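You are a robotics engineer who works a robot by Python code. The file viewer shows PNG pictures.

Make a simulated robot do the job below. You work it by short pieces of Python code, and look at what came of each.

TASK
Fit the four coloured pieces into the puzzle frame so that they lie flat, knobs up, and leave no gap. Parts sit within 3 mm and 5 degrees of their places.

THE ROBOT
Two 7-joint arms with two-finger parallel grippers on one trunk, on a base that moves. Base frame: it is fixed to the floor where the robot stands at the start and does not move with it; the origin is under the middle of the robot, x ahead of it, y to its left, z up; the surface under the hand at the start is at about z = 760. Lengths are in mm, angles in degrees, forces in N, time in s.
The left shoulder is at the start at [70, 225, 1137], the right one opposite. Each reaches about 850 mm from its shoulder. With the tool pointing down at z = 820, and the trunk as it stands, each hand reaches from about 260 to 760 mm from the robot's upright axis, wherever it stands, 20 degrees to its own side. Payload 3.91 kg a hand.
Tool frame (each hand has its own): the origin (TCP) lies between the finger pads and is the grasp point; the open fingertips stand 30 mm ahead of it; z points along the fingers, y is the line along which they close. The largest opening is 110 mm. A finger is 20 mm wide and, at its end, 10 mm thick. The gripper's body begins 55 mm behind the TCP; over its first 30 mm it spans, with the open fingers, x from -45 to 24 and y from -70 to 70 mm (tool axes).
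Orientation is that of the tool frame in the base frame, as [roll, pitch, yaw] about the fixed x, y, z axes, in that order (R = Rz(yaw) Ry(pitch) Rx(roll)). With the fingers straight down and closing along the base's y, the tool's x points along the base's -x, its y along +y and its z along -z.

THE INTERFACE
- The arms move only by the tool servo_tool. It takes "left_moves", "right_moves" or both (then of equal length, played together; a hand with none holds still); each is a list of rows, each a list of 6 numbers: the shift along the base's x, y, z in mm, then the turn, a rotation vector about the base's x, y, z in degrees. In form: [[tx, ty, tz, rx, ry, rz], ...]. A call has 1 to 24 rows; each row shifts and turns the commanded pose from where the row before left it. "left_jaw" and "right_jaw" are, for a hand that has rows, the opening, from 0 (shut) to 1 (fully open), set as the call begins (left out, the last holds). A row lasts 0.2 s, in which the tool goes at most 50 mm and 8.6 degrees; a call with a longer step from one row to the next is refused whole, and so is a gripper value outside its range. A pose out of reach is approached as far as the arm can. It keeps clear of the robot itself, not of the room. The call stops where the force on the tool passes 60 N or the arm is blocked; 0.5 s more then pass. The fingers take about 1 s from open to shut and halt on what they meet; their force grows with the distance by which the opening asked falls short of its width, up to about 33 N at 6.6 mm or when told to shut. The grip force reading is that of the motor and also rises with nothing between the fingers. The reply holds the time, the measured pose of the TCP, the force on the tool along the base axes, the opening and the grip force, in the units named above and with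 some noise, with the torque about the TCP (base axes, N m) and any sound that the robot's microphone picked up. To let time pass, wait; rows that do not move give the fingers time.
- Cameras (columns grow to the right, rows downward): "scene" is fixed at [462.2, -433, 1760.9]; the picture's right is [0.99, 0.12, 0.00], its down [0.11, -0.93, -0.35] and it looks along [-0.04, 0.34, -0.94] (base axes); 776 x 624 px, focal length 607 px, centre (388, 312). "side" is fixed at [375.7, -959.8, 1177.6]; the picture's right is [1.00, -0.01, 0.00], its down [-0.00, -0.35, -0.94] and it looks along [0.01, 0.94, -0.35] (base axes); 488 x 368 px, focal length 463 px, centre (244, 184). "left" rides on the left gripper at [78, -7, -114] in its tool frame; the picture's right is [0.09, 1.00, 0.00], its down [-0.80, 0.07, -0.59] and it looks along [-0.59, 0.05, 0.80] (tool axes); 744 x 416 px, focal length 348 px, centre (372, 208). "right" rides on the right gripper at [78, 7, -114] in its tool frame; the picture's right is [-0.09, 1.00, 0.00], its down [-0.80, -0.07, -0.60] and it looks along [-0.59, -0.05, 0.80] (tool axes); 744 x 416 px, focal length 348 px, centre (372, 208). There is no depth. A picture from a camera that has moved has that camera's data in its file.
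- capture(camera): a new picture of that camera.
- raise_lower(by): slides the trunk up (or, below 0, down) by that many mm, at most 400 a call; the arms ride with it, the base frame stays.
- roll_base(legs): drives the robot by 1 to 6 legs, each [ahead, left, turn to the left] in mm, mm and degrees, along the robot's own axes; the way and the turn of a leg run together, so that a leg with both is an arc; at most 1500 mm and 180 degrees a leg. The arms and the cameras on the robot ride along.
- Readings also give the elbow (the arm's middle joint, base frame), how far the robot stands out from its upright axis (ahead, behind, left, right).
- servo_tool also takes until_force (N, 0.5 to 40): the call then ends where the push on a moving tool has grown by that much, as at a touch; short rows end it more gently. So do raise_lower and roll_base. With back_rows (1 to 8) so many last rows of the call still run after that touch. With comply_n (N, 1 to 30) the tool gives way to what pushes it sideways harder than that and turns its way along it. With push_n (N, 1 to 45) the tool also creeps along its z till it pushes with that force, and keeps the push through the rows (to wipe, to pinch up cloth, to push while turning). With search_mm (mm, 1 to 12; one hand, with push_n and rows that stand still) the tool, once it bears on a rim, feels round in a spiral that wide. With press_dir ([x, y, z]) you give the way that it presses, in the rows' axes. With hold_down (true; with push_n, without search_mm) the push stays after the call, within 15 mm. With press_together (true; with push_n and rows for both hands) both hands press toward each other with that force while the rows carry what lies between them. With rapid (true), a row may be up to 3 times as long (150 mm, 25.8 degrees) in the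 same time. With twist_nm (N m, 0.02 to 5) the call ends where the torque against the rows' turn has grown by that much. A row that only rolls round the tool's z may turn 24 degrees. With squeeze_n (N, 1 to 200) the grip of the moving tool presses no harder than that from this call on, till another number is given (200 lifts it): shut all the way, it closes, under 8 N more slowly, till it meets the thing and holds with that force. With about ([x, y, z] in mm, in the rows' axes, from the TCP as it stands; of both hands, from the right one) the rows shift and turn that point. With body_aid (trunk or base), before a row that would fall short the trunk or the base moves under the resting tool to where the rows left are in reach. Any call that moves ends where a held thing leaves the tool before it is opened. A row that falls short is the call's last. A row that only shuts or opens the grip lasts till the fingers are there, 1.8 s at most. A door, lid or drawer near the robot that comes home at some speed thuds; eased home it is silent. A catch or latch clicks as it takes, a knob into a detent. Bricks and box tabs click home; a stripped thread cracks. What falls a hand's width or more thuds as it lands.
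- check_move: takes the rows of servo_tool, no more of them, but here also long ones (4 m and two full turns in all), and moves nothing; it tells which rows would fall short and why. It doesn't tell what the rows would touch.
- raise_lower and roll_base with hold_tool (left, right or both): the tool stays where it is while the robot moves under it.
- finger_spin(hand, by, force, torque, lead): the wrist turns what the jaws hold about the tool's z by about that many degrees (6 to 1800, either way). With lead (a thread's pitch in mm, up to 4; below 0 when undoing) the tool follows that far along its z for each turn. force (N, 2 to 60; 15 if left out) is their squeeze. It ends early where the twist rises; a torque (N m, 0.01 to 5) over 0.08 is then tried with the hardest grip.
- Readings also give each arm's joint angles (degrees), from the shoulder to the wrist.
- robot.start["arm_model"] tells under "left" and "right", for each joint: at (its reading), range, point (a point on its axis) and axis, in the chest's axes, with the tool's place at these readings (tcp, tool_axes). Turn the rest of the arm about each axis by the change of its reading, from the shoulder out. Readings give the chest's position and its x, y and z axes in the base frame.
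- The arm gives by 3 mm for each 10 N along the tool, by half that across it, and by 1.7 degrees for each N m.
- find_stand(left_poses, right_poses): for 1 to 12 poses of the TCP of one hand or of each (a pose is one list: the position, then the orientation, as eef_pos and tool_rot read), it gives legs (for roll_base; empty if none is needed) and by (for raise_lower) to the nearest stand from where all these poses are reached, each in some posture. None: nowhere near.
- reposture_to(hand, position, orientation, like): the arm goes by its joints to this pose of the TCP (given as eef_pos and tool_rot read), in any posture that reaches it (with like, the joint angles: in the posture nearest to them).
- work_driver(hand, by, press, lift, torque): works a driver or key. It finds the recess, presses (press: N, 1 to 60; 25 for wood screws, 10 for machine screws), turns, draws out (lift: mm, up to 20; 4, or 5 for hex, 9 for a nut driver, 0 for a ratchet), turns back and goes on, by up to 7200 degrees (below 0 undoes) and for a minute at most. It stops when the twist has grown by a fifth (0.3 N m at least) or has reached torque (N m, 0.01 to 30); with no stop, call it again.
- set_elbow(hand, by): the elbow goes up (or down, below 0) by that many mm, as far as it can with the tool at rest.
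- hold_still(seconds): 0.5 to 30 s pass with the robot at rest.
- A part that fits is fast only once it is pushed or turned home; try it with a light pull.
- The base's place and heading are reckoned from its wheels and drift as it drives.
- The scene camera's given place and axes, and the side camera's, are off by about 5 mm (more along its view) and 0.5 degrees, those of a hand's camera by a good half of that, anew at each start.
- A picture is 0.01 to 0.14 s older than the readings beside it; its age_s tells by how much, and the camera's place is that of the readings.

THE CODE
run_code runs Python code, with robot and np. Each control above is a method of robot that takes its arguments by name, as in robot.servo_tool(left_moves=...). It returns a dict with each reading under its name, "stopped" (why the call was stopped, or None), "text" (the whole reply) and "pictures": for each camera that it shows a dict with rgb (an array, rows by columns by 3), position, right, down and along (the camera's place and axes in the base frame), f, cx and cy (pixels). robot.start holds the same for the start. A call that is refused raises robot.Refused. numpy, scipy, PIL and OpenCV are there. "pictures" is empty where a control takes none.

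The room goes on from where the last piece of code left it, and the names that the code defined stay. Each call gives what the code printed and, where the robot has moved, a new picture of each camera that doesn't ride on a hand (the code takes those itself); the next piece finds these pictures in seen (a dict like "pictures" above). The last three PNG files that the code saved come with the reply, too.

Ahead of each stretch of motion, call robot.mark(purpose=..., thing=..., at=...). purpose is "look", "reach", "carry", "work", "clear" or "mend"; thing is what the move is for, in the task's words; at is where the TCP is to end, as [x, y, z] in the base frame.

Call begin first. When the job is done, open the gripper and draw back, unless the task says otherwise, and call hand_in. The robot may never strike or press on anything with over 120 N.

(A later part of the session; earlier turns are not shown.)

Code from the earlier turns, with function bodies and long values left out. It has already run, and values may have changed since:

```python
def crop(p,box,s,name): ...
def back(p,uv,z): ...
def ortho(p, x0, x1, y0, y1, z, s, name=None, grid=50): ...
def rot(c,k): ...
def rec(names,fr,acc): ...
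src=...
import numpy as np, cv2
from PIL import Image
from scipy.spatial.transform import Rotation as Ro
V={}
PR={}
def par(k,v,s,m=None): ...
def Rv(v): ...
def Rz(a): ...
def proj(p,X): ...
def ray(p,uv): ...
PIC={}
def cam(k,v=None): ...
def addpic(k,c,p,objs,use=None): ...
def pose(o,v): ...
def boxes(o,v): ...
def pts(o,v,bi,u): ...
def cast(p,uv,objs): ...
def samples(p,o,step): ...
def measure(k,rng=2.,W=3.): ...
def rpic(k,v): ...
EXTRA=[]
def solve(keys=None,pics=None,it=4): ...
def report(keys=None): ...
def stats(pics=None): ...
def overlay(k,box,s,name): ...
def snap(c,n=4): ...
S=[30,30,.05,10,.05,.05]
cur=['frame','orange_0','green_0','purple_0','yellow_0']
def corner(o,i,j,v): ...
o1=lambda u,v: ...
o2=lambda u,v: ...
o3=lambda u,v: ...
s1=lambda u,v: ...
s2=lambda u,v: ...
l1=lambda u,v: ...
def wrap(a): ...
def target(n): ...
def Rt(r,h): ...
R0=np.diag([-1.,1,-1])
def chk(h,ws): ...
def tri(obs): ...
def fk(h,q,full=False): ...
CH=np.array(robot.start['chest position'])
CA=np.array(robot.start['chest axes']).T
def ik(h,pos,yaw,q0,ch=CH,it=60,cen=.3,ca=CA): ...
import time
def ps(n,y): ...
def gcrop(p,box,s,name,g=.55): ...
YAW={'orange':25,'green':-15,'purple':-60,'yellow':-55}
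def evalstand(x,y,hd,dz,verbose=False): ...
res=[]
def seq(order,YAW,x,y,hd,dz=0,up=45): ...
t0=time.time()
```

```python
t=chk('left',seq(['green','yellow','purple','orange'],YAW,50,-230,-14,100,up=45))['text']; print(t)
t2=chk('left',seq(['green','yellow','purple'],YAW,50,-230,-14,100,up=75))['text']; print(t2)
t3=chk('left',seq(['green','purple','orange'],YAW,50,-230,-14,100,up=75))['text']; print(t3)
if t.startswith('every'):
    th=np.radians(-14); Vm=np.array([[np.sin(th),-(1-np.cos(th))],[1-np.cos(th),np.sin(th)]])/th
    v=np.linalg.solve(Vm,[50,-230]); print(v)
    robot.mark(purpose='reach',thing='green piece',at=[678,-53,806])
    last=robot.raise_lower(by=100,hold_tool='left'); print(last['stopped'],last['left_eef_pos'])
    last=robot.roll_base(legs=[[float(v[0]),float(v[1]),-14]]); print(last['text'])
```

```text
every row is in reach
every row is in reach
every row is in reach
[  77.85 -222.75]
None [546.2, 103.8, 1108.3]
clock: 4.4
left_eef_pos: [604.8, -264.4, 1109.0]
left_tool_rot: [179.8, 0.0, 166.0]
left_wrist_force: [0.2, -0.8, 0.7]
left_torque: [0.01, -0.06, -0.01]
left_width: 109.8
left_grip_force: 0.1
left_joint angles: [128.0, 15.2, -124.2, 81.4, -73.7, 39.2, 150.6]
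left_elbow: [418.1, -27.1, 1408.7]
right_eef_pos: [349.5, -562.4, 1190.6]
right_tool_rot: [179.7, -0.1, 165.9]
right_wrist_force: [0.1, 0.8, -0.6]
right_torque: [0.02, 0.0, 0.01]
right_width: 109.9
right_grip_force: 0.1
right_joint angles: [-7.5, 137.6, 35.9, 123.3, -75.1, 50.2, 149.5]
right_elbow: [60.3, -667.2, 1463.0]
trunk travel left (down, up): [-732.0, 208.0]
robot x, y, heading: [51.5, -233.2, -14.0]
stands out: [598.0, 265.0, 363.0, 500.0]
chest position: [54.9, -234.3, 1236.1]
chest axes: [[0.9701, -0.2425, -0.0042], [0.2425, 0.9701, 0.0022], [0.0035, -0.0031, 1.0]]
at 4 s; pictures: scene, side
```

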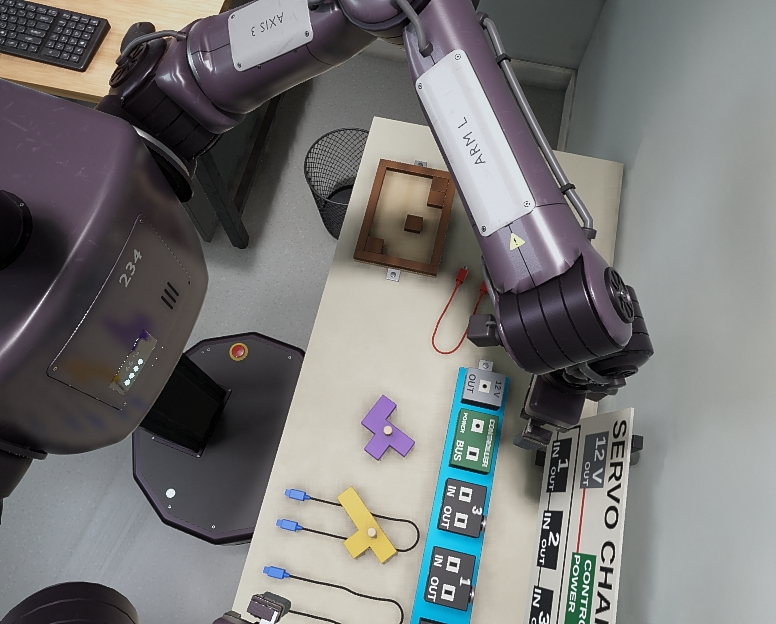

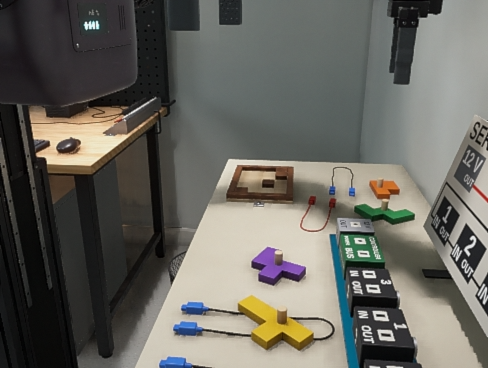

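```python
par('odo',[0,0,0],[6,6,.7])
OLD={'left0','right0'}
def cam(k,v=None):
    v=v or V; q=PIC[k]; p=q['p']; M=q['M']; e=v['cam_'+q['cam']].copy()
    if 'n_'+k in v: e=e+v['n_'+k]
    M2=M@Rv(e[3:]); pos=p['position']+M@e[:3]
    if k in OLD or q['cam'] in('scene','side'):
        R=Rz(v['odo'][2]); M2=R@M2; pos=R@(pos-[50,-230,0])+[50+v['odo'][0],-230+v['odo'][1],0]
    return dict(rgb=p['rgb'],position=pos,right=M2[:,0],down=M2[:,1],along=M2[:,2],f=p['f'],cx=p['cx'],cy=p['cy'])
def shot(k,c='left',objs=None,use=None):
    p=robot.capture(camera=c)['pictures'][c]; addpic(k,c,p,objs or cur,use); Image.fromarray(p['rgb']).save(k+'.png'); return p
from math import comb
def rows_for(ctrl,Rg,vmax=42,amax=7.5,turn=(0.,1.),nmin=2,h='left'):
    p0=np.array(last[h+'_eef_pos']); C=np.array([p0]+[np.array(c,float) for c in ctrl]); m=len(C)-1
    u=np.linspace(0,1,400); B=sum(comb(m,i)*((1-u)**(m-i)*u**i)[:,None]*C[i] for i in range(m+1))
    s=np.r_[0,np.cumsum(np.linalg.norm(np.diff(B,axis=0),axis=1))]+u*1e-6; s/=s[-1]
    rv=np.degrees(cv2.Rodrigues(Rg@Rt(last,h).T)[0].ravel())
    tt=np.linspace(0,1,401); vv=np.minimum(1,np.minimum(.15+tt/.25,.1+(1-tt)/.3)); ss=np.r_[0,np.cumsum(vv[1:])]; ss/=ss[-1]
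    for n in range(nmin,25):
        f=np.interp(np.linspace(0,1,n+1),tt,ss); X=np.stack([np.interp(f,s,B[:,i]) for i in range(3)],1)
        a=np.clip((f-turn[0])/(turn[1]-turn[0]),0,1)
        rows=np.c_[np.diff(X,axis=0),np.diff(a)[:,None]*rv]
        if np.linalg.norm(rows[:,:3],axis=1).max()<=vmax and np.linalg.norm(rows[:,3:],axis=1).max()<=amax: break
    return rows,X
def show(r=None):
    r=r or last; print('t',r['clock'],'stop',r['stopped'],'pos',r['left_eef_pos'],'rot',r['left_tool_rot'],'F',r['left_wrist_force'],'T',r['left_torque'],'w',r['left_width'],'gf',r['left_grip_force'],'q',r['left_joint angles'],{k:v for k,v in r.items() if k not in robot.start})
def run(rows,check=True,**kw):
    global last
    rows=np.array(rows,float).tolist()
    if check:
        t=robot.check_move(left_moves=rows)['text']; assert t.startswith('every'),t
    last=robot.servo_tool(left_moves=rows,**kw); show(); return last
shot('L1'); shot('R1','right')
g=V['green_0']
rows,X=rows_for([(640,-110,1080),(g[0],g[1],960),(g[0],g[1],850)],Rz(YAW['green'])@R0); print(X.round())
robot.mark(purpose='reach',thing='green piece',at=[float(g[0]),float(g[1]),806])
run(rows,left_jaw=.36)
shot('L2');
```

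```text
[[ 605. -264. 1109.]
 [ 608. -252. 1106.]
 [ 614. -228. 1100.]
 [ 623. -194. 1087.]
 [ 633. -161. 1068.]
 [ 643. -131. 1044.]
 [ 653. -105. 1016.]
 [ 661.  -84.  983.]
 [ 669.  -69.  948.]
 [ 674.  -59.  910.]
 [ 677.  -54.  879.]
 [ 677.  -53.  859.]
 [ 678.  -53.  850.]]
t 7.9 stop None pos [676.7, -48.8, 850.6] rot [-179.8, -0.1, 165.0] F [-0.7, -0.1, 0.6] T [0.03, -0.01, -0.01] w 39.3 gf 0.2 q [94.7, 39.6, -124.6, 69.5, -60.9, 14.1, 121.4] {"left joints allow a turn about the tool's z of": [300.0, -60.0]}
at 8 s; pictures: scene, side, L1.png, R1.png, L2.png
```

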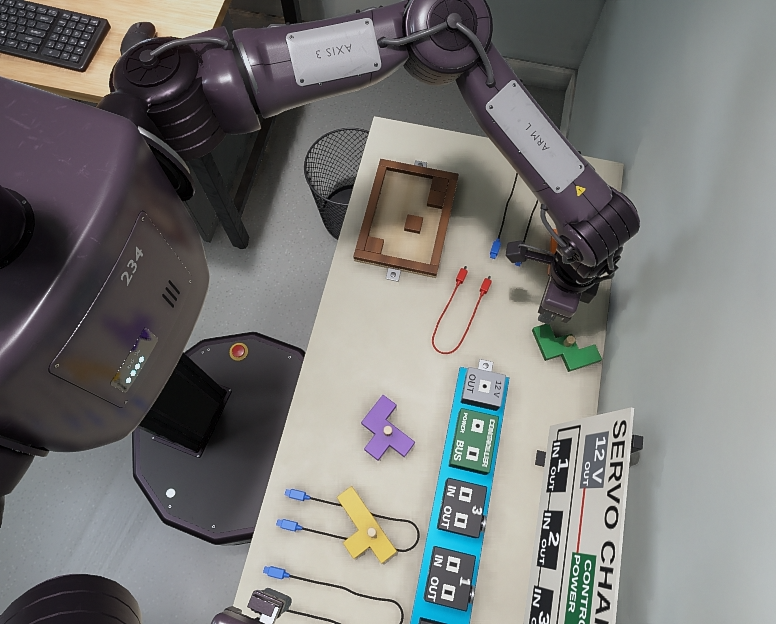

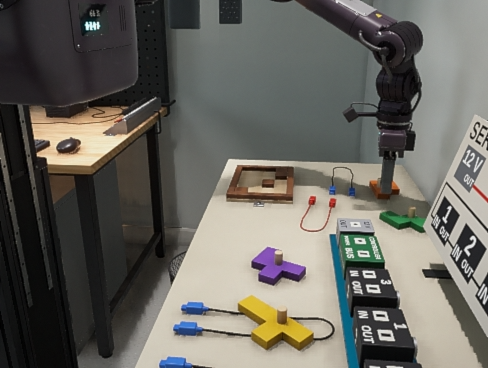

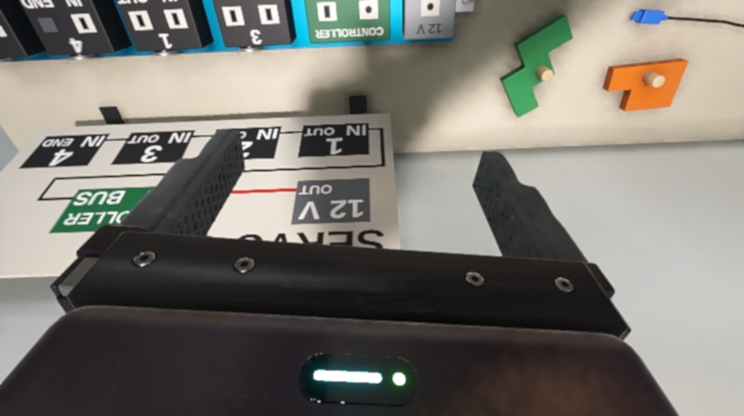

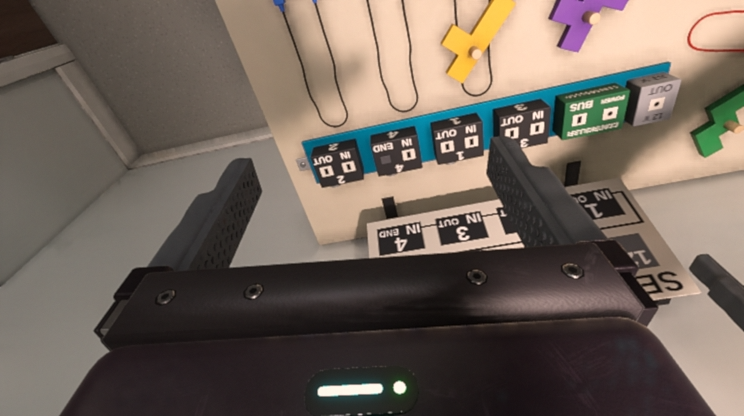

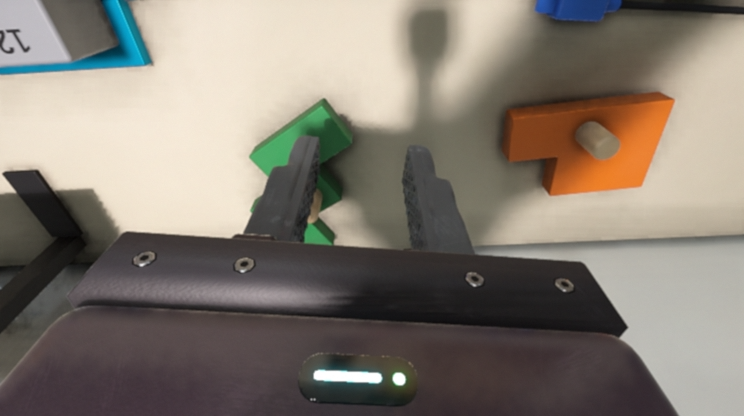

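```python
_cam=cam
s2_=src[src.index('def solve('):src.index('def report(')].replace("['zt','c',","['odo','zt','c',"); exec(s2_)
print(last['text'])
b=back(cam('scene0'),[(569,340),(544,316)],794); print(b)
par('green_1',[V['green_0'][0]+b[0,0]-b[1,0],V['green_0'][1]+b[0,1]-b[1,1],0,24.5,0,0],S)
cur=['frame','orange_0','green_1','purple_0','yellow_0']
PIC['L2']['objs']=list(cur); PIC['L2']['use']=['orange_0','green_1']
shot('S2','scene',use=['green_1','frame','purple_0','yellow_0']); shot('D2','side',use=['green_1'])
print(PIC['S2']['p']['position'],PIC['L2']['p']['position'],np.array(last['left_eef_pos'])+Rt(last,'left')@[78,-7,-114])
for rng in(3,2,1):
    for k in('S2','D2'): measure(k,rng)
    solve(['green_1'],['S2','D2'])
for rng in(4,3,2):
    for k in('L1','R1'): measure(k,rng)
    solve(pics=[k for k in PIC if k!='L2'])
for rng in(5,3,2,1.2):
    for k in('L1','R1','L2'): measure(k,rng)
    solve()
report();stats()
overlay('L2',(220,70,700,260),3,'c1.png');overlay('S2',(480,270,640,420),6,'c2.png');overlay('L1',(480,0,720,130),5,'c3.png')
```

```text
clock: 7.9
left_eef_pos: [676.7, -48.8, 850.6]
left_tool_rot: [-179.8, -0.1, 165.0]
left_wrist_force: [-0.7, -0.1, 0.6]
left_torque: [0.03, -0.01, -0.01]
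left_width: 39.3
left_grip_force: 0.2
left_joint angles: [94.7, 39.6, -124.6, 69.5, -60.9, 14.1, 121.4]
left_elbow: [453.4, 87.7, 1244.6]
right_eef_pos: [348.9, -559.4, 1191.0]
right_tool_rot: [-180.0, -0.1, 166.1]
right_wrist_force: [0.4, -0.5, 0.5]
right_torque: [-0.04, 0.03, -0.02]
right_width: 109.9
right_grip_force: 0.0
right_joint angles: [-7.4, 137.7, 36.0, 123.2, -75.2, 50.4, 149.4]
right_elbow: [62.3, -661.3, 1461.4]
left joints allow a turn about the tool's z of: [300.0, -60.0]
trunk travel left (down, up): [-732.0, 208.0]
robot x, y, heading: [51.5, -233.2, -14.0]
stands out: [616.0, 265.0, 481.0, 496.0]
chest position: [54.4, -233.0, 1235.8]
chest axes: [[0.9702, -0.2422, -0.0037], [0.2422, 0.9702, -0.0002], [0.0037, -0.0007, 1.0]]
[[718.6  -91.83 794.  ]
 [676.27 -53.82 794.  ]]
[ 462.2 -433.  1760.9] [600.3 -35.3 963. ] [599.84 -35.04 964.76]
zt [758.93] +- [1.97]
c [29.97] +- [0.05]
g [0.63] +- [0.03]
t [12.84] +- [0.08]
knob [6.82, 21.85] +- [0.07, 0.22]
fr [0.71, 15.94, 8.51, 9.47, 0.16, 0.15] +- [0.1, 0.08, 0.23, 0.16, 0.07, 0.14]
ko_orange [-0.14, -0.2] +- [0.15, 0.17]
ko_green [-0.03, 0.07] +- [0.21, 0.18]
ko_purple [0.11, -0.09] +- [0.18, 0.2]
ko_yellow [0.07, -0.04] +- [0.19, 0.19]
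cam_scene [-2.68, 6.87, 2.1, 0.54, -0.15, 0.24] +- [2.44, 2.27, 2.23, 0.08, 0.1, 0.11]
cam_side [3.11, 2.38, 9.16, 0.05, -0.4, -0.04] +- [2.5, 2.02, 2.31, 0.05, 0.11, 0.06]
cam_left [3.5, 1.99, -1.89, 0.27, 0.29, -0.01] +- [1.97, 1.97, 2.17, 0.08, 0.08, 0.09]
cam_right [-1.75, 0.11, -1.63, 0.16, 0.46, 0.21] +- [1.92, 1.82, 2.11, 0.07, 0.08, 0.1]
frame [427.08, 121.67, -0.01, -6.33, -0.02, 0.03] +- [2.27, 2.06, 0.05, 0.12, 0.04, 0.05]
orange_0 [706.86, 78.96, 0.01, -2.54, 0.04, -0.02] +- [2.23, 2.08, 0.05, 0.14, 0.05, 0.05]
green_0 [678.45, -56.15, -0.0, 24.44, -0.0, -0.02] +- [2.15, 2.03, 0.05, 0.15, 0.05, 0.05]
purple_0 [436.9, -278.08, 0.01, -30.82, 0.01, -0.01] +- [2.01, 1.92, 0.05, 0.16, 0.05, 0.05]
yellow_0 [429.76, -431.6, 0.36, -47.06, 0.13, 0.12] +- [1.99, 1.91, 0.24, 0.15, 0.22, 0.24]
odo [0.27, -2.99, -0.2] +- [0.78, 0.85, 0.05]
green_1 [722.91, -94.13, -0.01, 24.37, 0.0, 0.02] +- [2.12, 2.03, 0.05, 0.15, 0.05, 0.05]
scene0 {'frame': (311, 0.11), 'orange_0': (68, 0.11), 'green_0': (88, 0.11), 'purple_0': (75, 0.14), 'yellow_0': (27, 0.19)} 0
side0 {'frame': (119, 0.16), 'orange_0': (19, 0.11), 'green_0': (51, 0.06), 'purple_0': (45, 0.15), 'yellow_0': (53, 0.12)} 0
left0 {'frame': (9, 0.07), 'orange_0': (80, 0.18), 'green_0': (73, 0.1)} [-0.06 -0.09 -0.08  0.04 -0.02 -0.03]
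right0 {'frame': (283, 0.12), 'orange_0': (1, 0.14), 'green_0': (27, 0.27), 'purple_0': (103, 0.14), 'yellow_0': (97, 0.11)} [ 0.09  0.13  0.01 -0.04  0.03  0.06]
L1 {'orange_0': (110, 0.13), 'green_0': (135, 0.1)} [ 0.22  0.16 -0.05 -0.04  0.07  0.01]
R1 {'green_0': (75, 0.1), 'purple_0': (48, 0.11), 'yellow_0': (72, 0.15)} [-0.09 -0.13 -0.01  0.04 -0.03 -0.06]
L2 {'orange_0': (102, 0.11), 'green_1': (37, 0.15)} [-0.14 -0.05  0.13 -0.   -0.05  0.02]
S2 {'green_1': (83, 0.07), 'frame': (293, 0.13), 'purple_0': (59, 0.12), 'yellow_0': (24, 0.28)} 0
D2 {'green_1': (38, 0.07)} 0
at 8 s; pictures: c1.png, c2.png, c3.png
```

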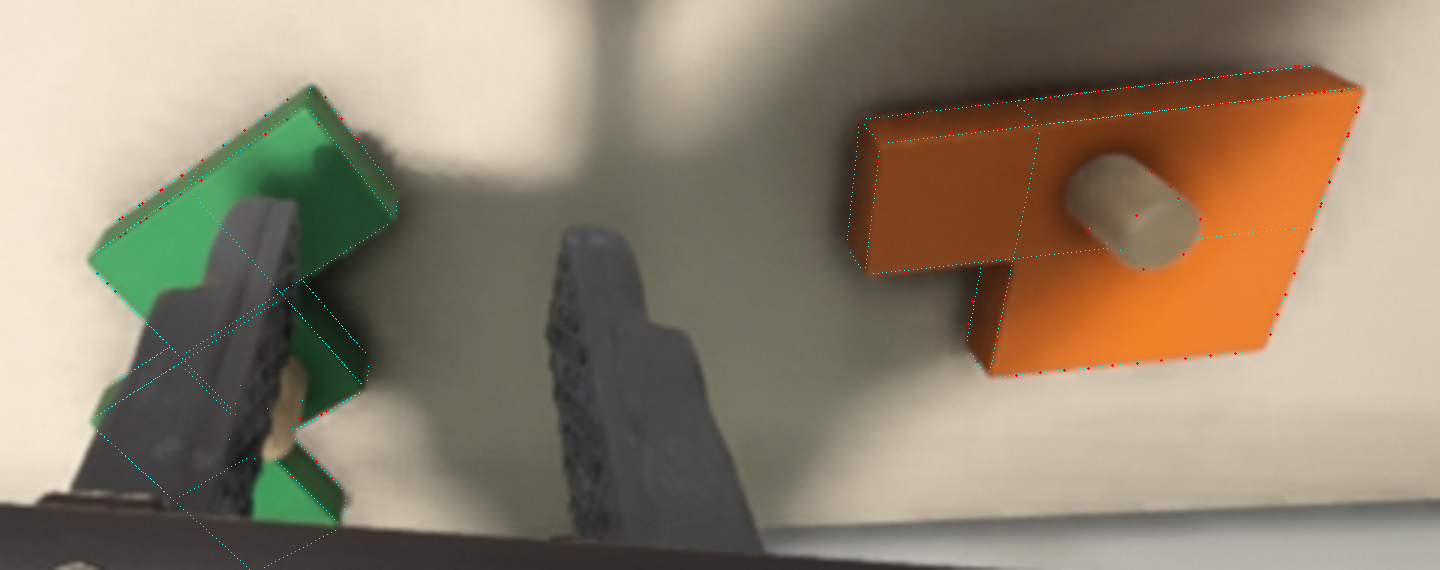

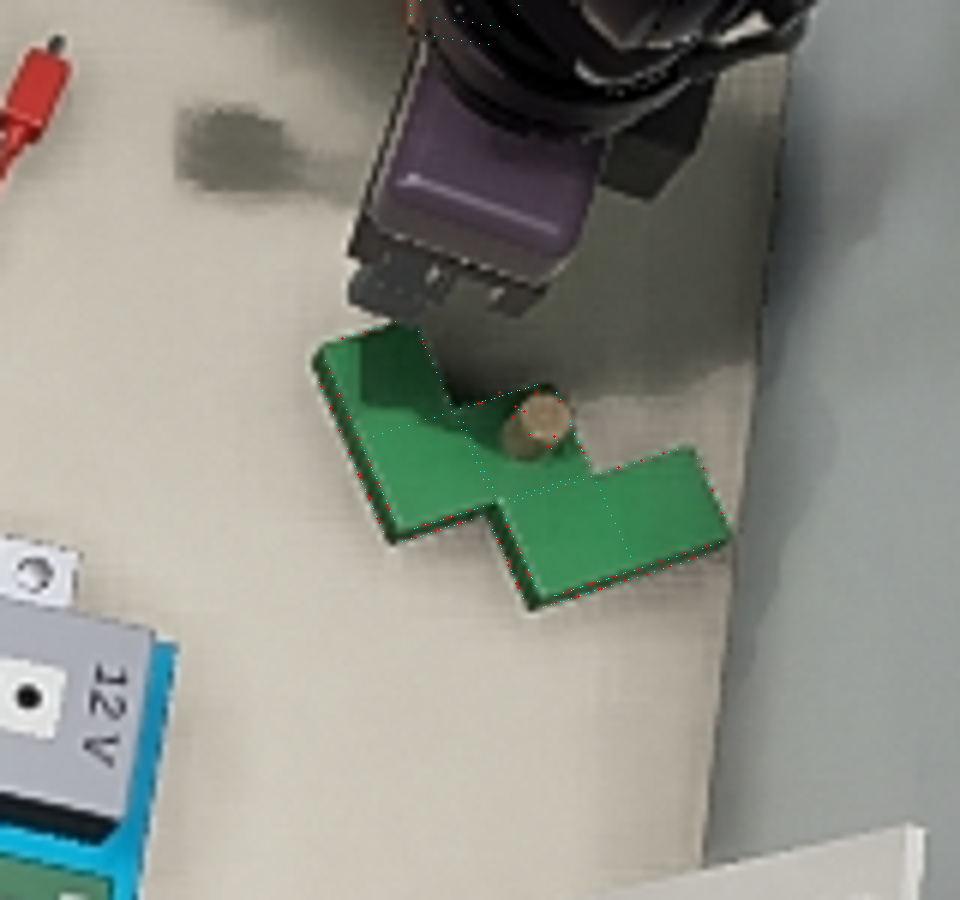

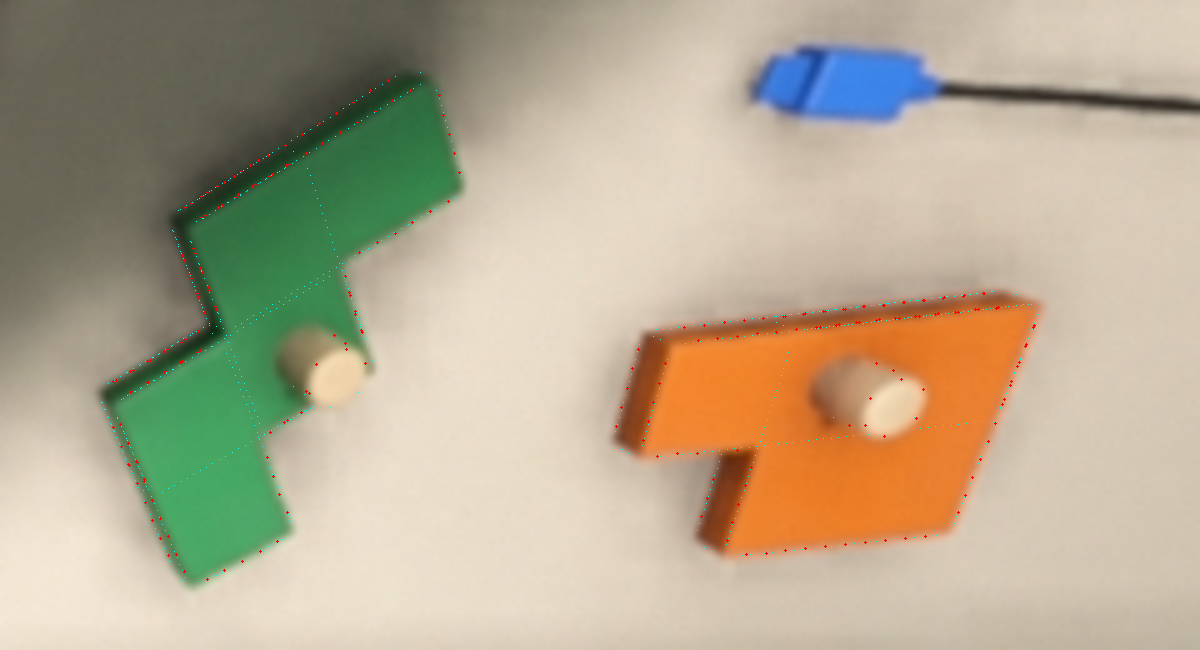

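```python
Mt=Rt(robot.start,'left').T@PIC['left0']['M']; print(Mt.T.round(4)); print((Rt(last,'left').T@PIC['L2']['M']).T.round(4).tolist(),Mt.T.round(4).tolist())
Mt=Ro.from_matrix([Mt,Rt(last,'left').T@PIC['L2']['M']]).mean().as_matrix()
def toolpose(k):
    R=PIC[k]['M']@Mt.T; return R,PIC[k]['p']['position']-R@np.array([78,-7,-114.])
for k,w in(('left0',109.8),('L1',109.8),('L2',39.3)):
    R,T=toolpose(k); print(k,T,Ro.from_matrix(R).as_euler('xyz',degrees=True))
    X=np.array([[x,s*w/2,30] for s in(-1,1) for x in(10,-10)])@R.T+T
    print(proj(cam(k),X).round(1).tolist(),proj(PIC[k]['p'],X).round(1).tolist())
gcrop(PIC['L2']['p'],(270,120,470,260),6,'c1.png',.7)
gcrop(PIC['left0']['p'],(190,115,540,250),4,'c2.png',.7)
crop(PIC['D2']['p'],(350,120,440,240),9,'c3.png')
R,T=toolpose('L2'); X=np.array([[x,s*39.3/2,30] for s in(-1,1) for x in(10,-10)])@R.T+T
print(((proj(cam('D2'),X)-[350,120])*9).round())
g=V['green_1']; print(chk('left',[(g[0],g[1],845,-15),(g[0],g[1],805,-15),(g[0],g[1],860,-15),(407,79,850,-46),(407,79,814,-46)])['text'])
```

```text
[[ 0.09  1.    0.  ]
 [-0.8   0.07 -0.59]
 [-0.59  0.05  0.8 ]]
[[0.0888, 0.996, 0.0017], [-0.8014, 0.0725, -0.5938], [-0.5915, 0.0514, 0.8046]] [[0.0871, 0.9962, 0.0001], [-0.8012, 0.0701, -0.5943], [-0.592, 0.0517, 0.8043]]
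left0 [ 546.03  104.73 1109.44] [179.85   0.01 179.95]
[[253.0, 126.6], [257.7, 166.0], [494.1, 146.1], [482.3, 182.8]] [[250.5, 129.8], [255.5, 169.2], [494.1, 149.7], [482.1, 186.4]]
L1 [ 604.26 -265.07 1107.2 ] [179.82  -0.09 165.86]
[[241.3, 127.3], [246.7, 166.5], [482.1, 147.4], [470.9, 183.8]] [[250.5, 129.8], [255.5, 169.2], [494.1, 149.7], [482.1, 186.4]]
L2 [677.12 -49.08 848.82] [-179.75   -0.11  165.05]
[[322.2, 134.6], [322.0, 172.8], [408.4, 141.7], [402.3, 179.0]] [[330.7, 136.4], [329.9, 174.8], [417.8, 143.5], [411.0, 181.0]]
[[271. 640.]
 [361. 648.]
 [269. 582.]
 [356. 590.]]
every row is in reach
at 8 s; pictures: scene, side, c1.png, c2.png, c3.png
```

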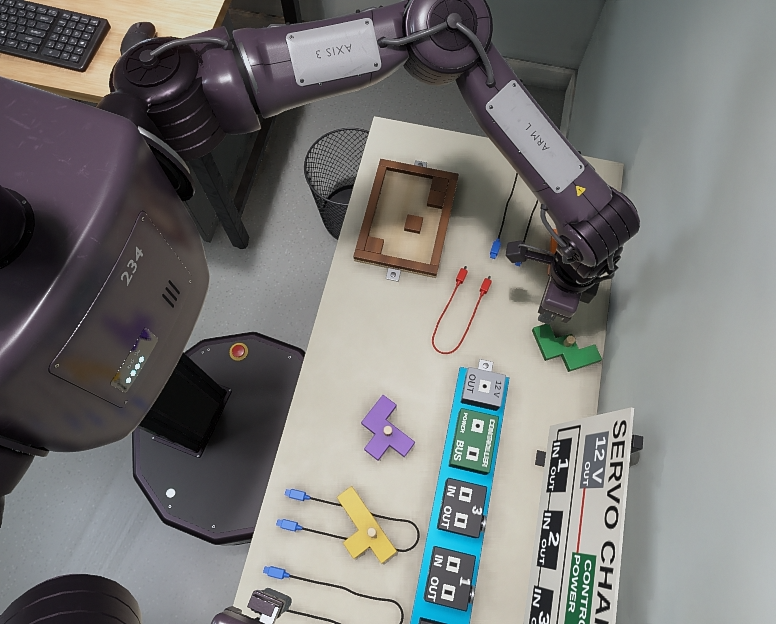

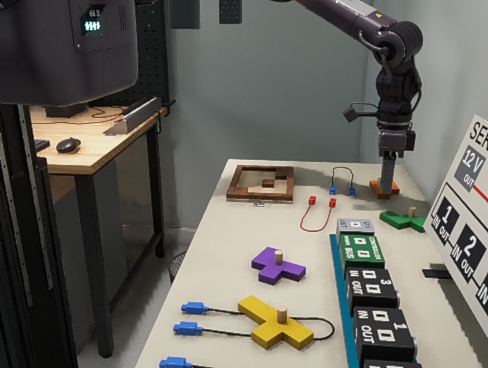

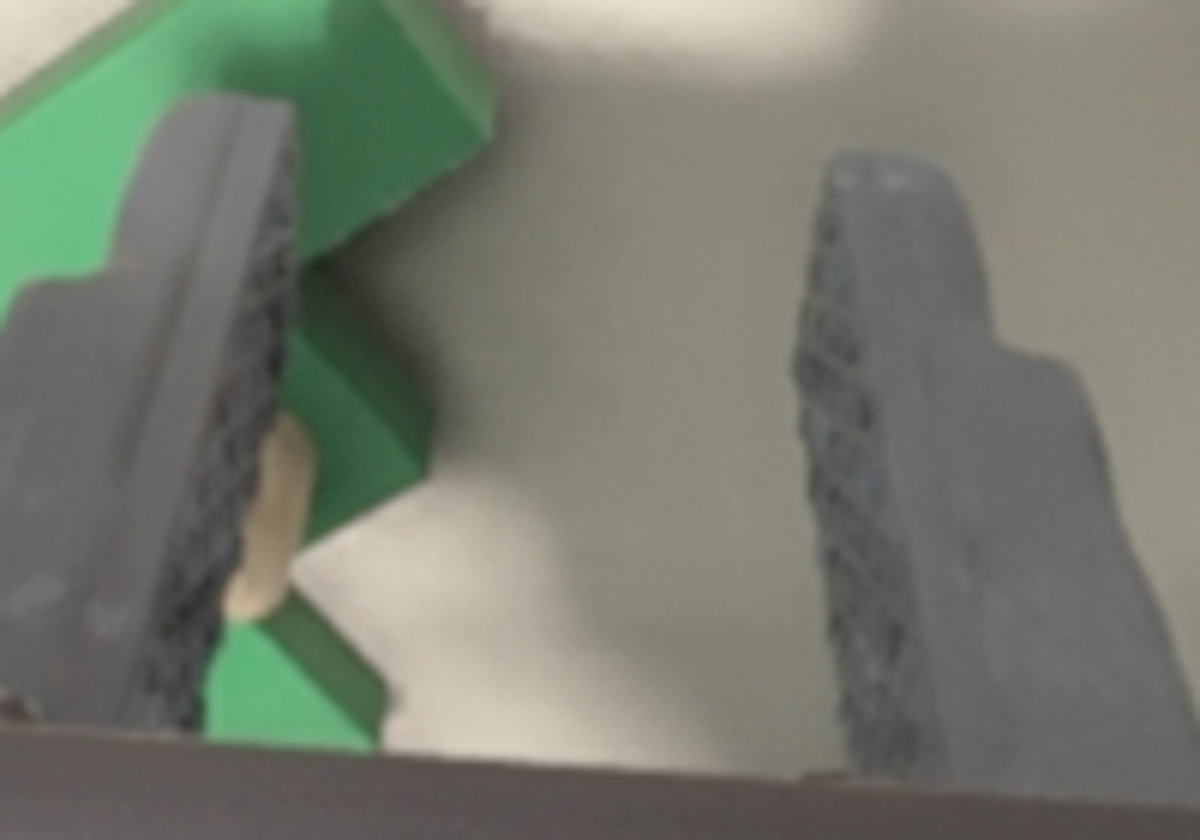

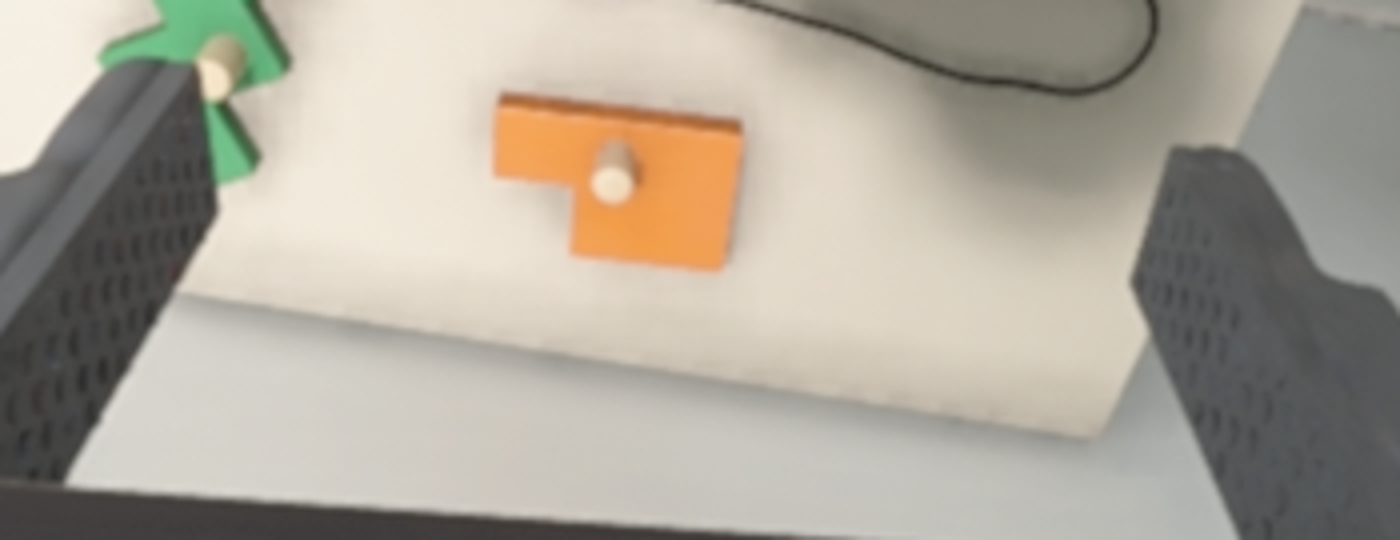

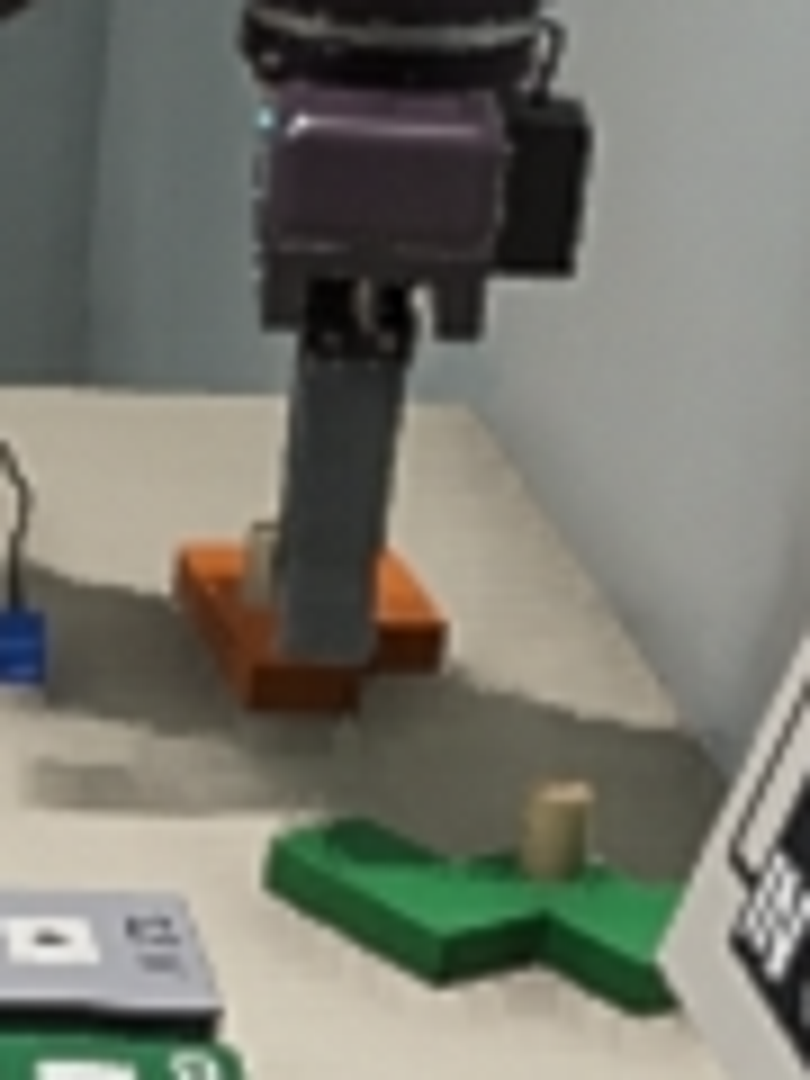

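```python
par('fing',[.7,9.3,30],[.7,.7,.5])
FT=[('L2',39.3,[(318.8,136.8),(319.3,173.5),(408.7,144.7),(402.3,180.8)]),('L1',109.8,[(239.5,130.7),(244.5,168),(483,151.5),(472.7,185.8)])]
def toolcam(v):
    e=v['cam_left']; M2=Mt@Rv(e[3:]); return dict(position=np.array([78,-7,-114.])+Mt@e[:3],right=M2[:,0],down=M2[:,1],along=M2[:,2],f=348.4,cx=372.,cy=208.)
def tool(k,v=None):
    v=v or V; a=cam(k,v); b=toolcam(v); m=lambda p:np.stack([p['right'],p['down'],p['along']],1)
    R=m(a)@m(b).T; return R,a['position']-R@b['position']
def rf(v):
    d,hw,z=v['fing']
    return np.concatenate([((proj(toolcam(v),np.array([[x,s*(w/2+d),z] for s in(-1,1) for x in(hw,-hw)]))-uv)/1.).ravel() for k,w,uv in FT])
def rs(v):
    R,T=tool('L2',v); X=np.array([[x,-39.3/2-8,v['fing'][2]] for x in(10,-10)])@R.T+T
    return ((proj(cam('D2',v),X)-(np.array([(281,655),(372,663)])/9+[350,120]))/.6).ravel()
EXTRA[:]=[(rf,['fing','cam_left']),(rs,['fing','cam_left','n_L2','cam_side','odo'])]
def loosen():
    for k in V:
        if k.startswith('n_'): PR[k]=(np.zeros(6),np.array([.5,.5,.5,.07,.07,.07]))
loosen(); solve(); report(['zt','c','cam_left','fing','green_1','frame','odo']); stats(['L1','L2']); print(rf(V),rs(V)); print(tool('L2')[1])
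g=V['green_1']; zg=V['zt'][0]+V['t'][0]+30+3.5
last['left_eef_pos']=list(tool('L2')[1])
rows,X=rows_for([(g[0],g[1],853),(g[0],g[1],845),(g[0],g[1],zg)],Rz(YAW['green'])@R0,vmax=22); print(X.round(1))
robot.mark(purpose='reach',thing='green piece',at=[float(g[0]),float(g[1]),float(zg)])
run(rows)
shot('L3',use=['green_1','orange_0']); loosen()
for rng in(4,2,1.2):
    measure('L3',rng); solve(it=2)
stats(['L3']); R,T=tool('L3'); print(T,V['green_1'],V['zt'],'knob in tool',R.T@(pose('green_1',V)[1]+[0,0,V['t'][0]]-T))
overlay('L3',(220,50,520,260),4,'c1.png')
```

```text
zt [759.02] +- [0.96]
c [29.95] +- [0.06]
cam_left [4.11, 1.08, -2.58, 0.26, 0.26, -0.05] +- [0.3, 0.43, 0.83, 0.09, 0.09, 0.1]
fing [0.93, 9.61, 29.98] +- [0.23, 0.18, 0.49]
green_1 [721.83, -93.63, -0.01, 24.35, 0.0, 0.01] +- [0.63, 0.49, 0.05, 0.16, 0.05, 0.05]
frame [426.12, 122.05, -0.01, -6.33, -0.02, 0.03] +- [0.84, 0.84, 0.05, 0.12, 0.04, 0.05]
odo [0.53, -2.95, -0.19] +- [0.85, 1.06, 0.07]
L1 {'orange_0': (110, 0.13), 'green_0': (135, 0.09)} [ 0.44  0.41 -0.16 -0.04  0.07 -0.02]
L2 {'orange_0': (102, 0.12), 'green_1': (37, 0.15)} [-0.32 -0.11  0.17 -0.01 -0.05  0.05]
[-0.1   0.57 -0.66  0.34 -0.27  0.14  0.18 -0.46  0.26  0.1   0.53  0.14  0.26 -0.43 -0.19 -0.04] [-0.81 -0.05 -0.75  0.01]
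[677.07 -49.52 848.64]
[[677.1 -49.5 848.6]
 [684.1 -56.5 849.2]
 [698.3 -70.4 849.6]
 [712.6 -84.5 846.5]
 [720.9 -92.7 831. ]
 [721.8 -93.6 813. ]
 [721.8 -93.6 805.4]]
t 9.6 stop None pos [722.3, -94.9, 808.1] rot [-180.0, 0.0, 164.9] F [-0.5, 0.5, 0.1] T [-0.04, 0.0, 0.03] w 39.3 gf 0.0 q [84.8, 22.5, -124.9, 43.6, -58.9, 21.9, 117.8] {"left joints allow a turn about the tool's z of": [300.0, -80.0]}
L3 {'green_1': (32, 0.32), 'orange_0': (41, 0.41)} [ 0.28  0.27  0.41 -0.02 -0.06  0.08]
[720.72 -93.19 807.28] [721.4  -93.78  -0.02  24.27   0.01   0.  ] [759.35] knob in tool [-0.75 -0.43 35.06]
at 10 s; pictures: scene, side, L3.png, c1.png
```

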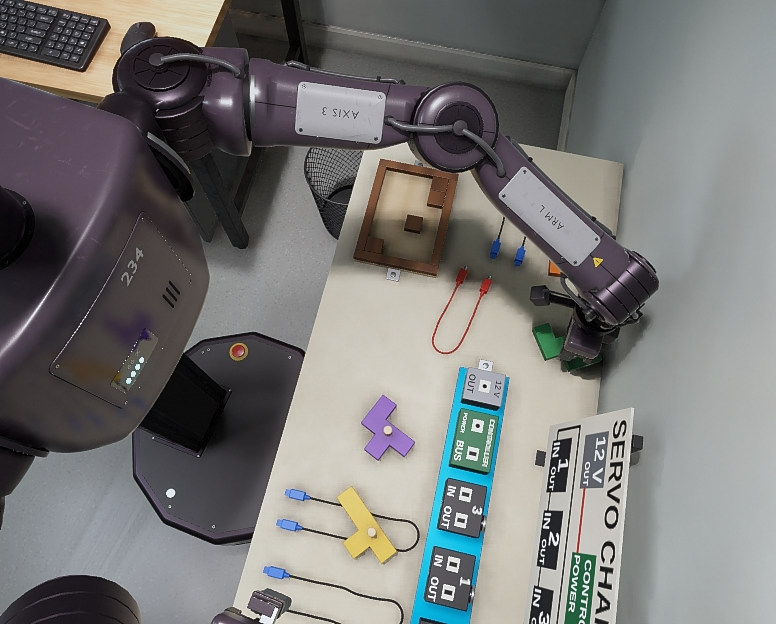

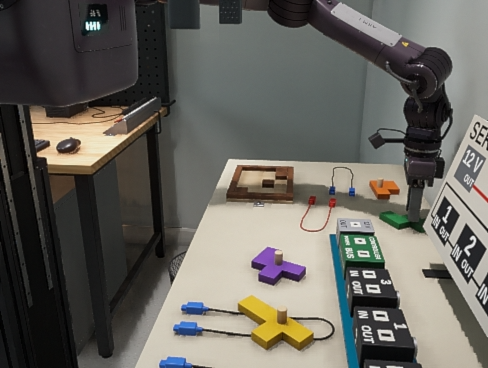

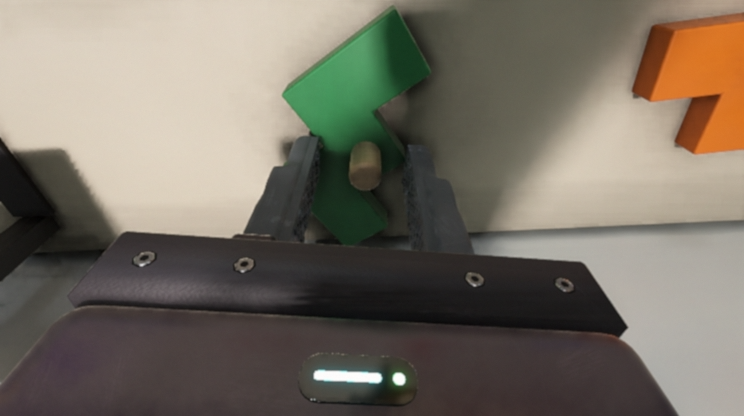

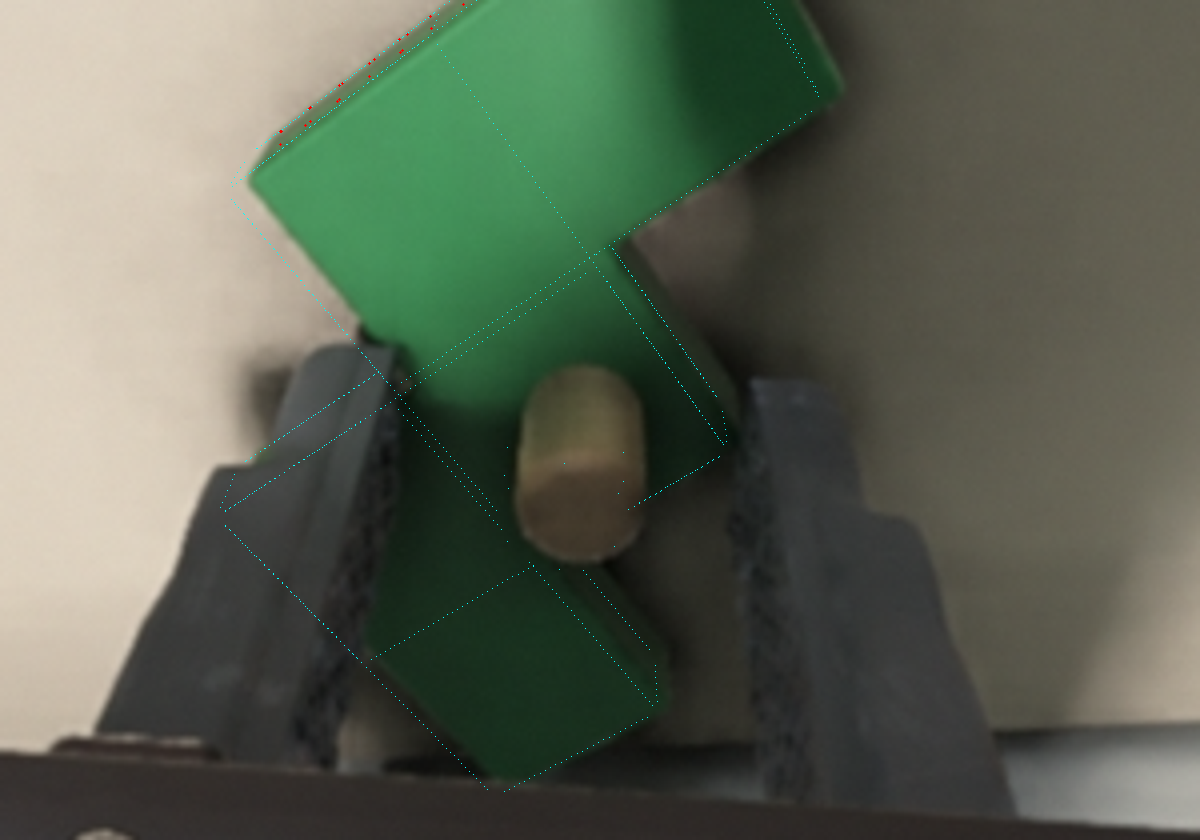

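```python
def fmask(w):
    m=np.zeros((416,744),np.uint8); tc=toolcam(V)
    for s in(-1,1):
        for y1,z0,z1 in((11,-55,30),(18,-55,13)):
            X=np.array([[x,s*(w/2+y),z] for x in(-10,10) for y in(0,y1) for z in(z0,z1)])
            cv2.fillConvexPoly(m,cv2.convexHull(proj(tc,X).round().astype(np.int32)),1)
    cv2.fillPoly(m,[np.array([(40,290),(115,229),(590,260),(744,416),(0,416)])],1)
    return cv2.dilate(m,np.ones((5,5),np.uint8))>0
ms=src[src.index('def measure('):src.index('def rpic(')].replace("def measure(k,rng=2.,W=3.)","def measure(k,rng=2.,W=3.,co=0)")
ms=ms.replace("        out=[]; ds=","""        if co:
            e=ix[IDs[:,59]!=IDs[:,60]]
            if not len(e): continue
            b=cv2.GaussianBlur(np.sqrt(im),(0,0),1.); gy,gx=np.gradient(b,axis=(0,1)); gx[q['mask']]=0; gy[q['mask']]=0; bs=(-1,None)
            for dx in range(-co,co+1):
                for dy in range(-co,co+1):
                    xx=np.clip((uv[e,0]+dx).astype(int),0,Wd-1); yy=np.clip((uv[e,1]+dy).astype(int),0,H-1)
                    sc=np.sqrt(np.linalg.norm(gx[yy,xx]*nn[e,0:1]+gy[yy,xx]*nn[e,1:2],axis=1)).sum()
                    if sc>bs[0]: bs=(sc,(dx,dy))
            uv=uv+bs[1]; print('shift',k,o,bs[1])
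        out=[]; ds=""")
exec(ms)
def loosen():
    for k in V:
        if k.startswith('n_'): PR[k]=(np.zeros(6),np.array([.9,.9,.9,.1,.1,.1]))
def shot(k,c='left',objs=None,use=None):
    p=robot.capture(camera=c)['pictures'][c]; addpic(k,c,p,objs or cur,use); loosen()
    if c=='left': PIC[k]['mask']=fmask(last['left_width'])
    return p
loosen()
for k in('L2','L3'): PIC[k]['mask']=fmask(39.3)
measure('L3',2.5,co=10); solve(it=6)
for rng in(2,1.2):
    for k in('L2','L3'): measure(k,rng)
    solve(it=3)
stats(); report(['zt','c','g','t','cam_left','green_1','frame']); R,T=tool('L3'); print(T,'knob in tool',R.T@(pose('green_1',V)[1]+[0,0,V['t'][0]]-T))
overlay('L3',(220,0,744,260),3,'c1.png')
```

```text
shift L3 green_1 (4, -3)
shift L3 orange_0 (6, -1)
scene0 {'frame': (311, 0.11), 'orange_0': (68, 0.12), 'green_0': (88, 0.12), 'purple_0': (75, 0.13), 'yellow_0': (27, 0.18)} 0
side0 {'frame': (119, 0.15), 'orange_0': (19, 0.1), 'green_0': (51, 0.05), 'purple_0': (45, 0.15), 'yellow_0': (53, 0.06)} 0
left0 {'frame': (9, 0.05), 'orange_0': (80, 0.22), 'green_0': (73, 0.14)} [ 0.02 -0.23 -0.16  0.08 -0.01 -0.  ]
right0 {'frame': (283, 0.12), 'orange_0': (1, 0.04), 'green_0': (27, 0.37), 'purple_0': (103, 0.15), 'yellow_0': (97, 0.11)} [-0.02  0.27  0.21 -0.02  0.06  0.08]
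L1 {'orange_0': (110, 0.15), 'green_0': (135, 0.09)} [ 1.16  0.49 -0.46  0.01  0.04 -0.02]
R1 {'green_0': (75, 0.09), 'purple_0': (48, 0.14), 'yellow_0': (72, 0.16)} [-0.02 -0.39 -0.33  0.04 -0.01 -0.06]
L2 {'orange_0': (103, 0.15), 'green_1': (42, 0.17)} [ 0.18 -0.72 -0.54 -0.04 -0.08  0.09]
S2 {'green_1': (83, 0.15), 'frame': (293, 0.12), 'purple_0': (59, 0.11), 'yellow_0': (24, 0.26)} 0
D2 {'green_1': (38, 0.07)} 0
L3 {'green_1': (63, 0.18), 'orange_0': (58, 0.23)} [-1.31  0.78  1.15 -0.03  0.07 -0.08]
zt [759.36] +- [1.01]
c [29.89] +- [0.07]
g [0.65] +- [0.03]
t [13.15] +- [0.07]
cam_left [3.97, 1.04, -2.35, 0.26, 0.31, -0.11] +- [0.31, 0.43, 0.84, 0.09, 0.09, 0.1]
green_1 [720.94, -92.92, -0.02, 24.31, 0.01, 0.01] +- [0.71, 0.6, 0.05, 0.14, 0.05, 0.05]
frame [425.59, 121.97, -0.0, -6.29, -0.03, 0.02] +- [0.97, 0.99, 0.05, 0.13, 0.04, 0.05]
[721.36 -94.61 806.99] knob in tool [ 0.91  1.47 34.5 ]
at 10 s; pictures: c1.png
```

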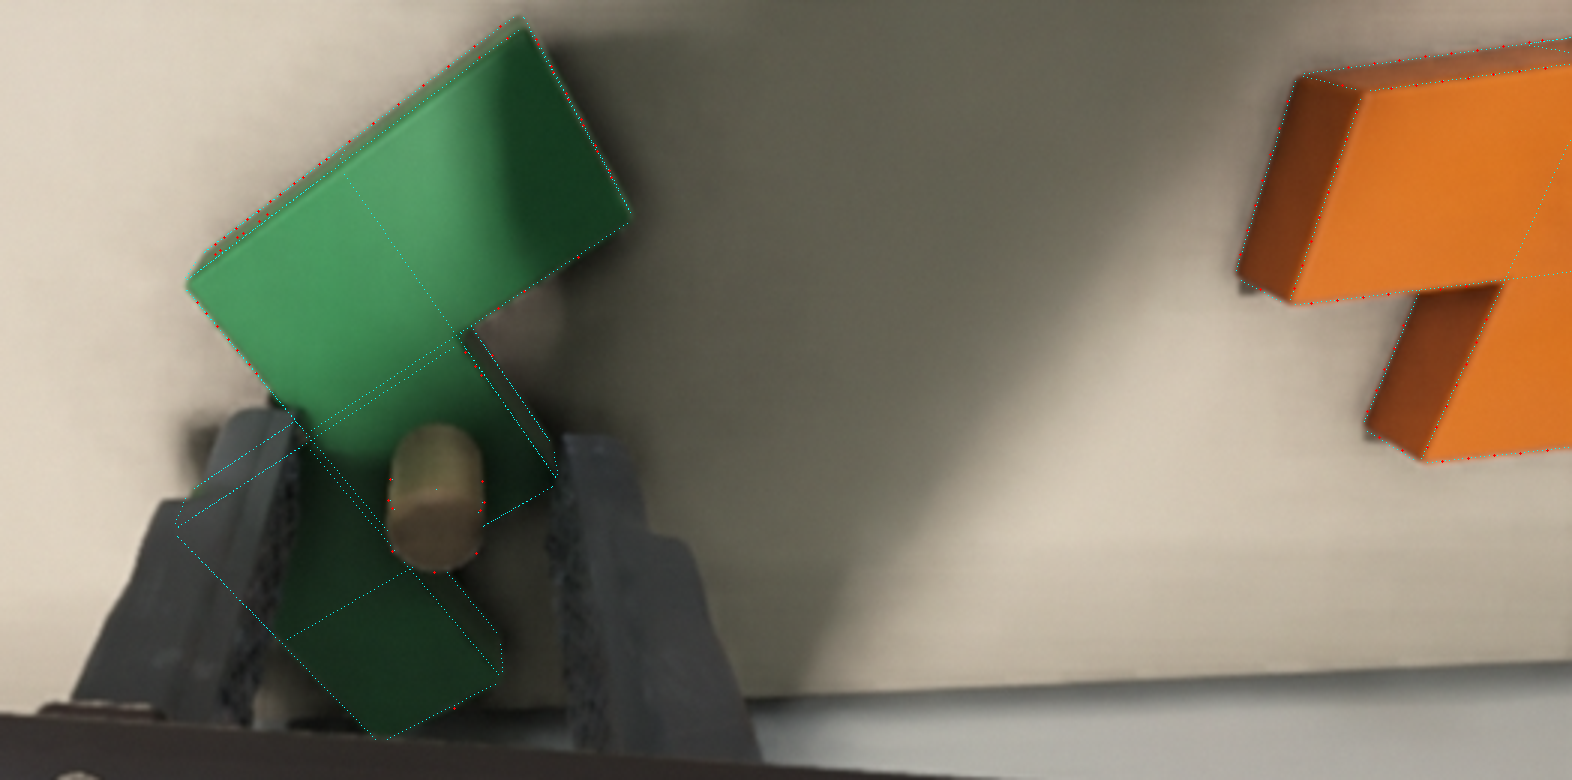

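```python
def inhand(k,o):
    R,T=tool(k); Rp,Tp=pose(o,V); return R.T@Rp,R.T@(Tp-T)
def setpose(o,Rp,Tp,sig):
    z=Rp[:,2]; ax=np.cross([0,0,1],z); tv=np.degrees(ax); Ry=Rv(tv).T@Rp
    par(o,[Tp[0],Tp[1],Tp[2]-V['zt'][0],np.degrees(np.arctan2(Ry[1,0],Ry[0,0])),tv[0],tv[1]],sig)
    n=o.split('_')[0]; cur[:]=[o if c.split('_')[0]==n else c for c in cur]
def pih(H):
    Rr=R0@H[0]; print('in hand: pos',H[1].round(2),'rot',Ro.from_matrix(Rr).as_euler('xyz',degrees=True).round(2))
def grip(o,k0,k):
    d=pose(o,V)[1]+[0,0,V['t'][0]+33.5]-tool(k0)[1]; print('d',d); assert np.abs(d).max()<5
    run([[*d,0,0,0]]+[[0]*6]*3,check=False,left_jaw=0)
    o2=o.split('_')[0]+'_'+k; setpose(o2,*pose(o,V),[3,3,.2,3,.2,.2])
    shot(k,use=[o2]); PIC[k]['mask']=fmask(last['left_width'])
    for rng,co in((2.5,8),(1.5,0),(1.2,0)):
        measure(k,rng,co=co); solve([o2,'n_'+k],[k])
    stats([k]); report([o,o2]); H=inhand(k,o2); pih(H); overlay(k,(180,0,560,260),3,'c1.png'); return H
H=grip('green_1','L3','L4')
```

```text
d [-0.42  1.69 -0.99]
t 10.4 stop None pos [722.8, -93.6, 806.1] rot [-180.0, 0.0, 164.9] F [0.1, 1.2, 0.2] T [-0.02, 0.03, -0.02] w 12.1 gf 33.1 q [84.5, 22.5, -125.0, 43.3, -58.8, 22.1, 117.6] {'left_mean force': [0.44, -0.33, 0.21], 'right_mean force': [0.08, 0.09, 0.05], "left joints allow a turn about the tool's z of": [300.0, -80.0]}
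shift L4 green_L4 (0, 1)
L4 {'green_L4': (66, 0.08)} [-0.02 -0.57  0.74 -0.03 -0.03 -0.02]
green_1 [720.94, -92.92, -0.02, 24.31, 0.01, 0.01] +- [0.71, 0.6, 0.05, 0.14, 0.05, 0.05]
green_L4 [721.19, -92.73, 0.03, 24.43, 0.18, 0.18] +- [0.9, 0.91, 0.2, 0.12, 0.18, 0.16]
in hand: pos [ 0.36  0.05 46.09] rot [ 0.21  0.02 39.51]
at 10 s; pictures: scene, side, c1.png
```

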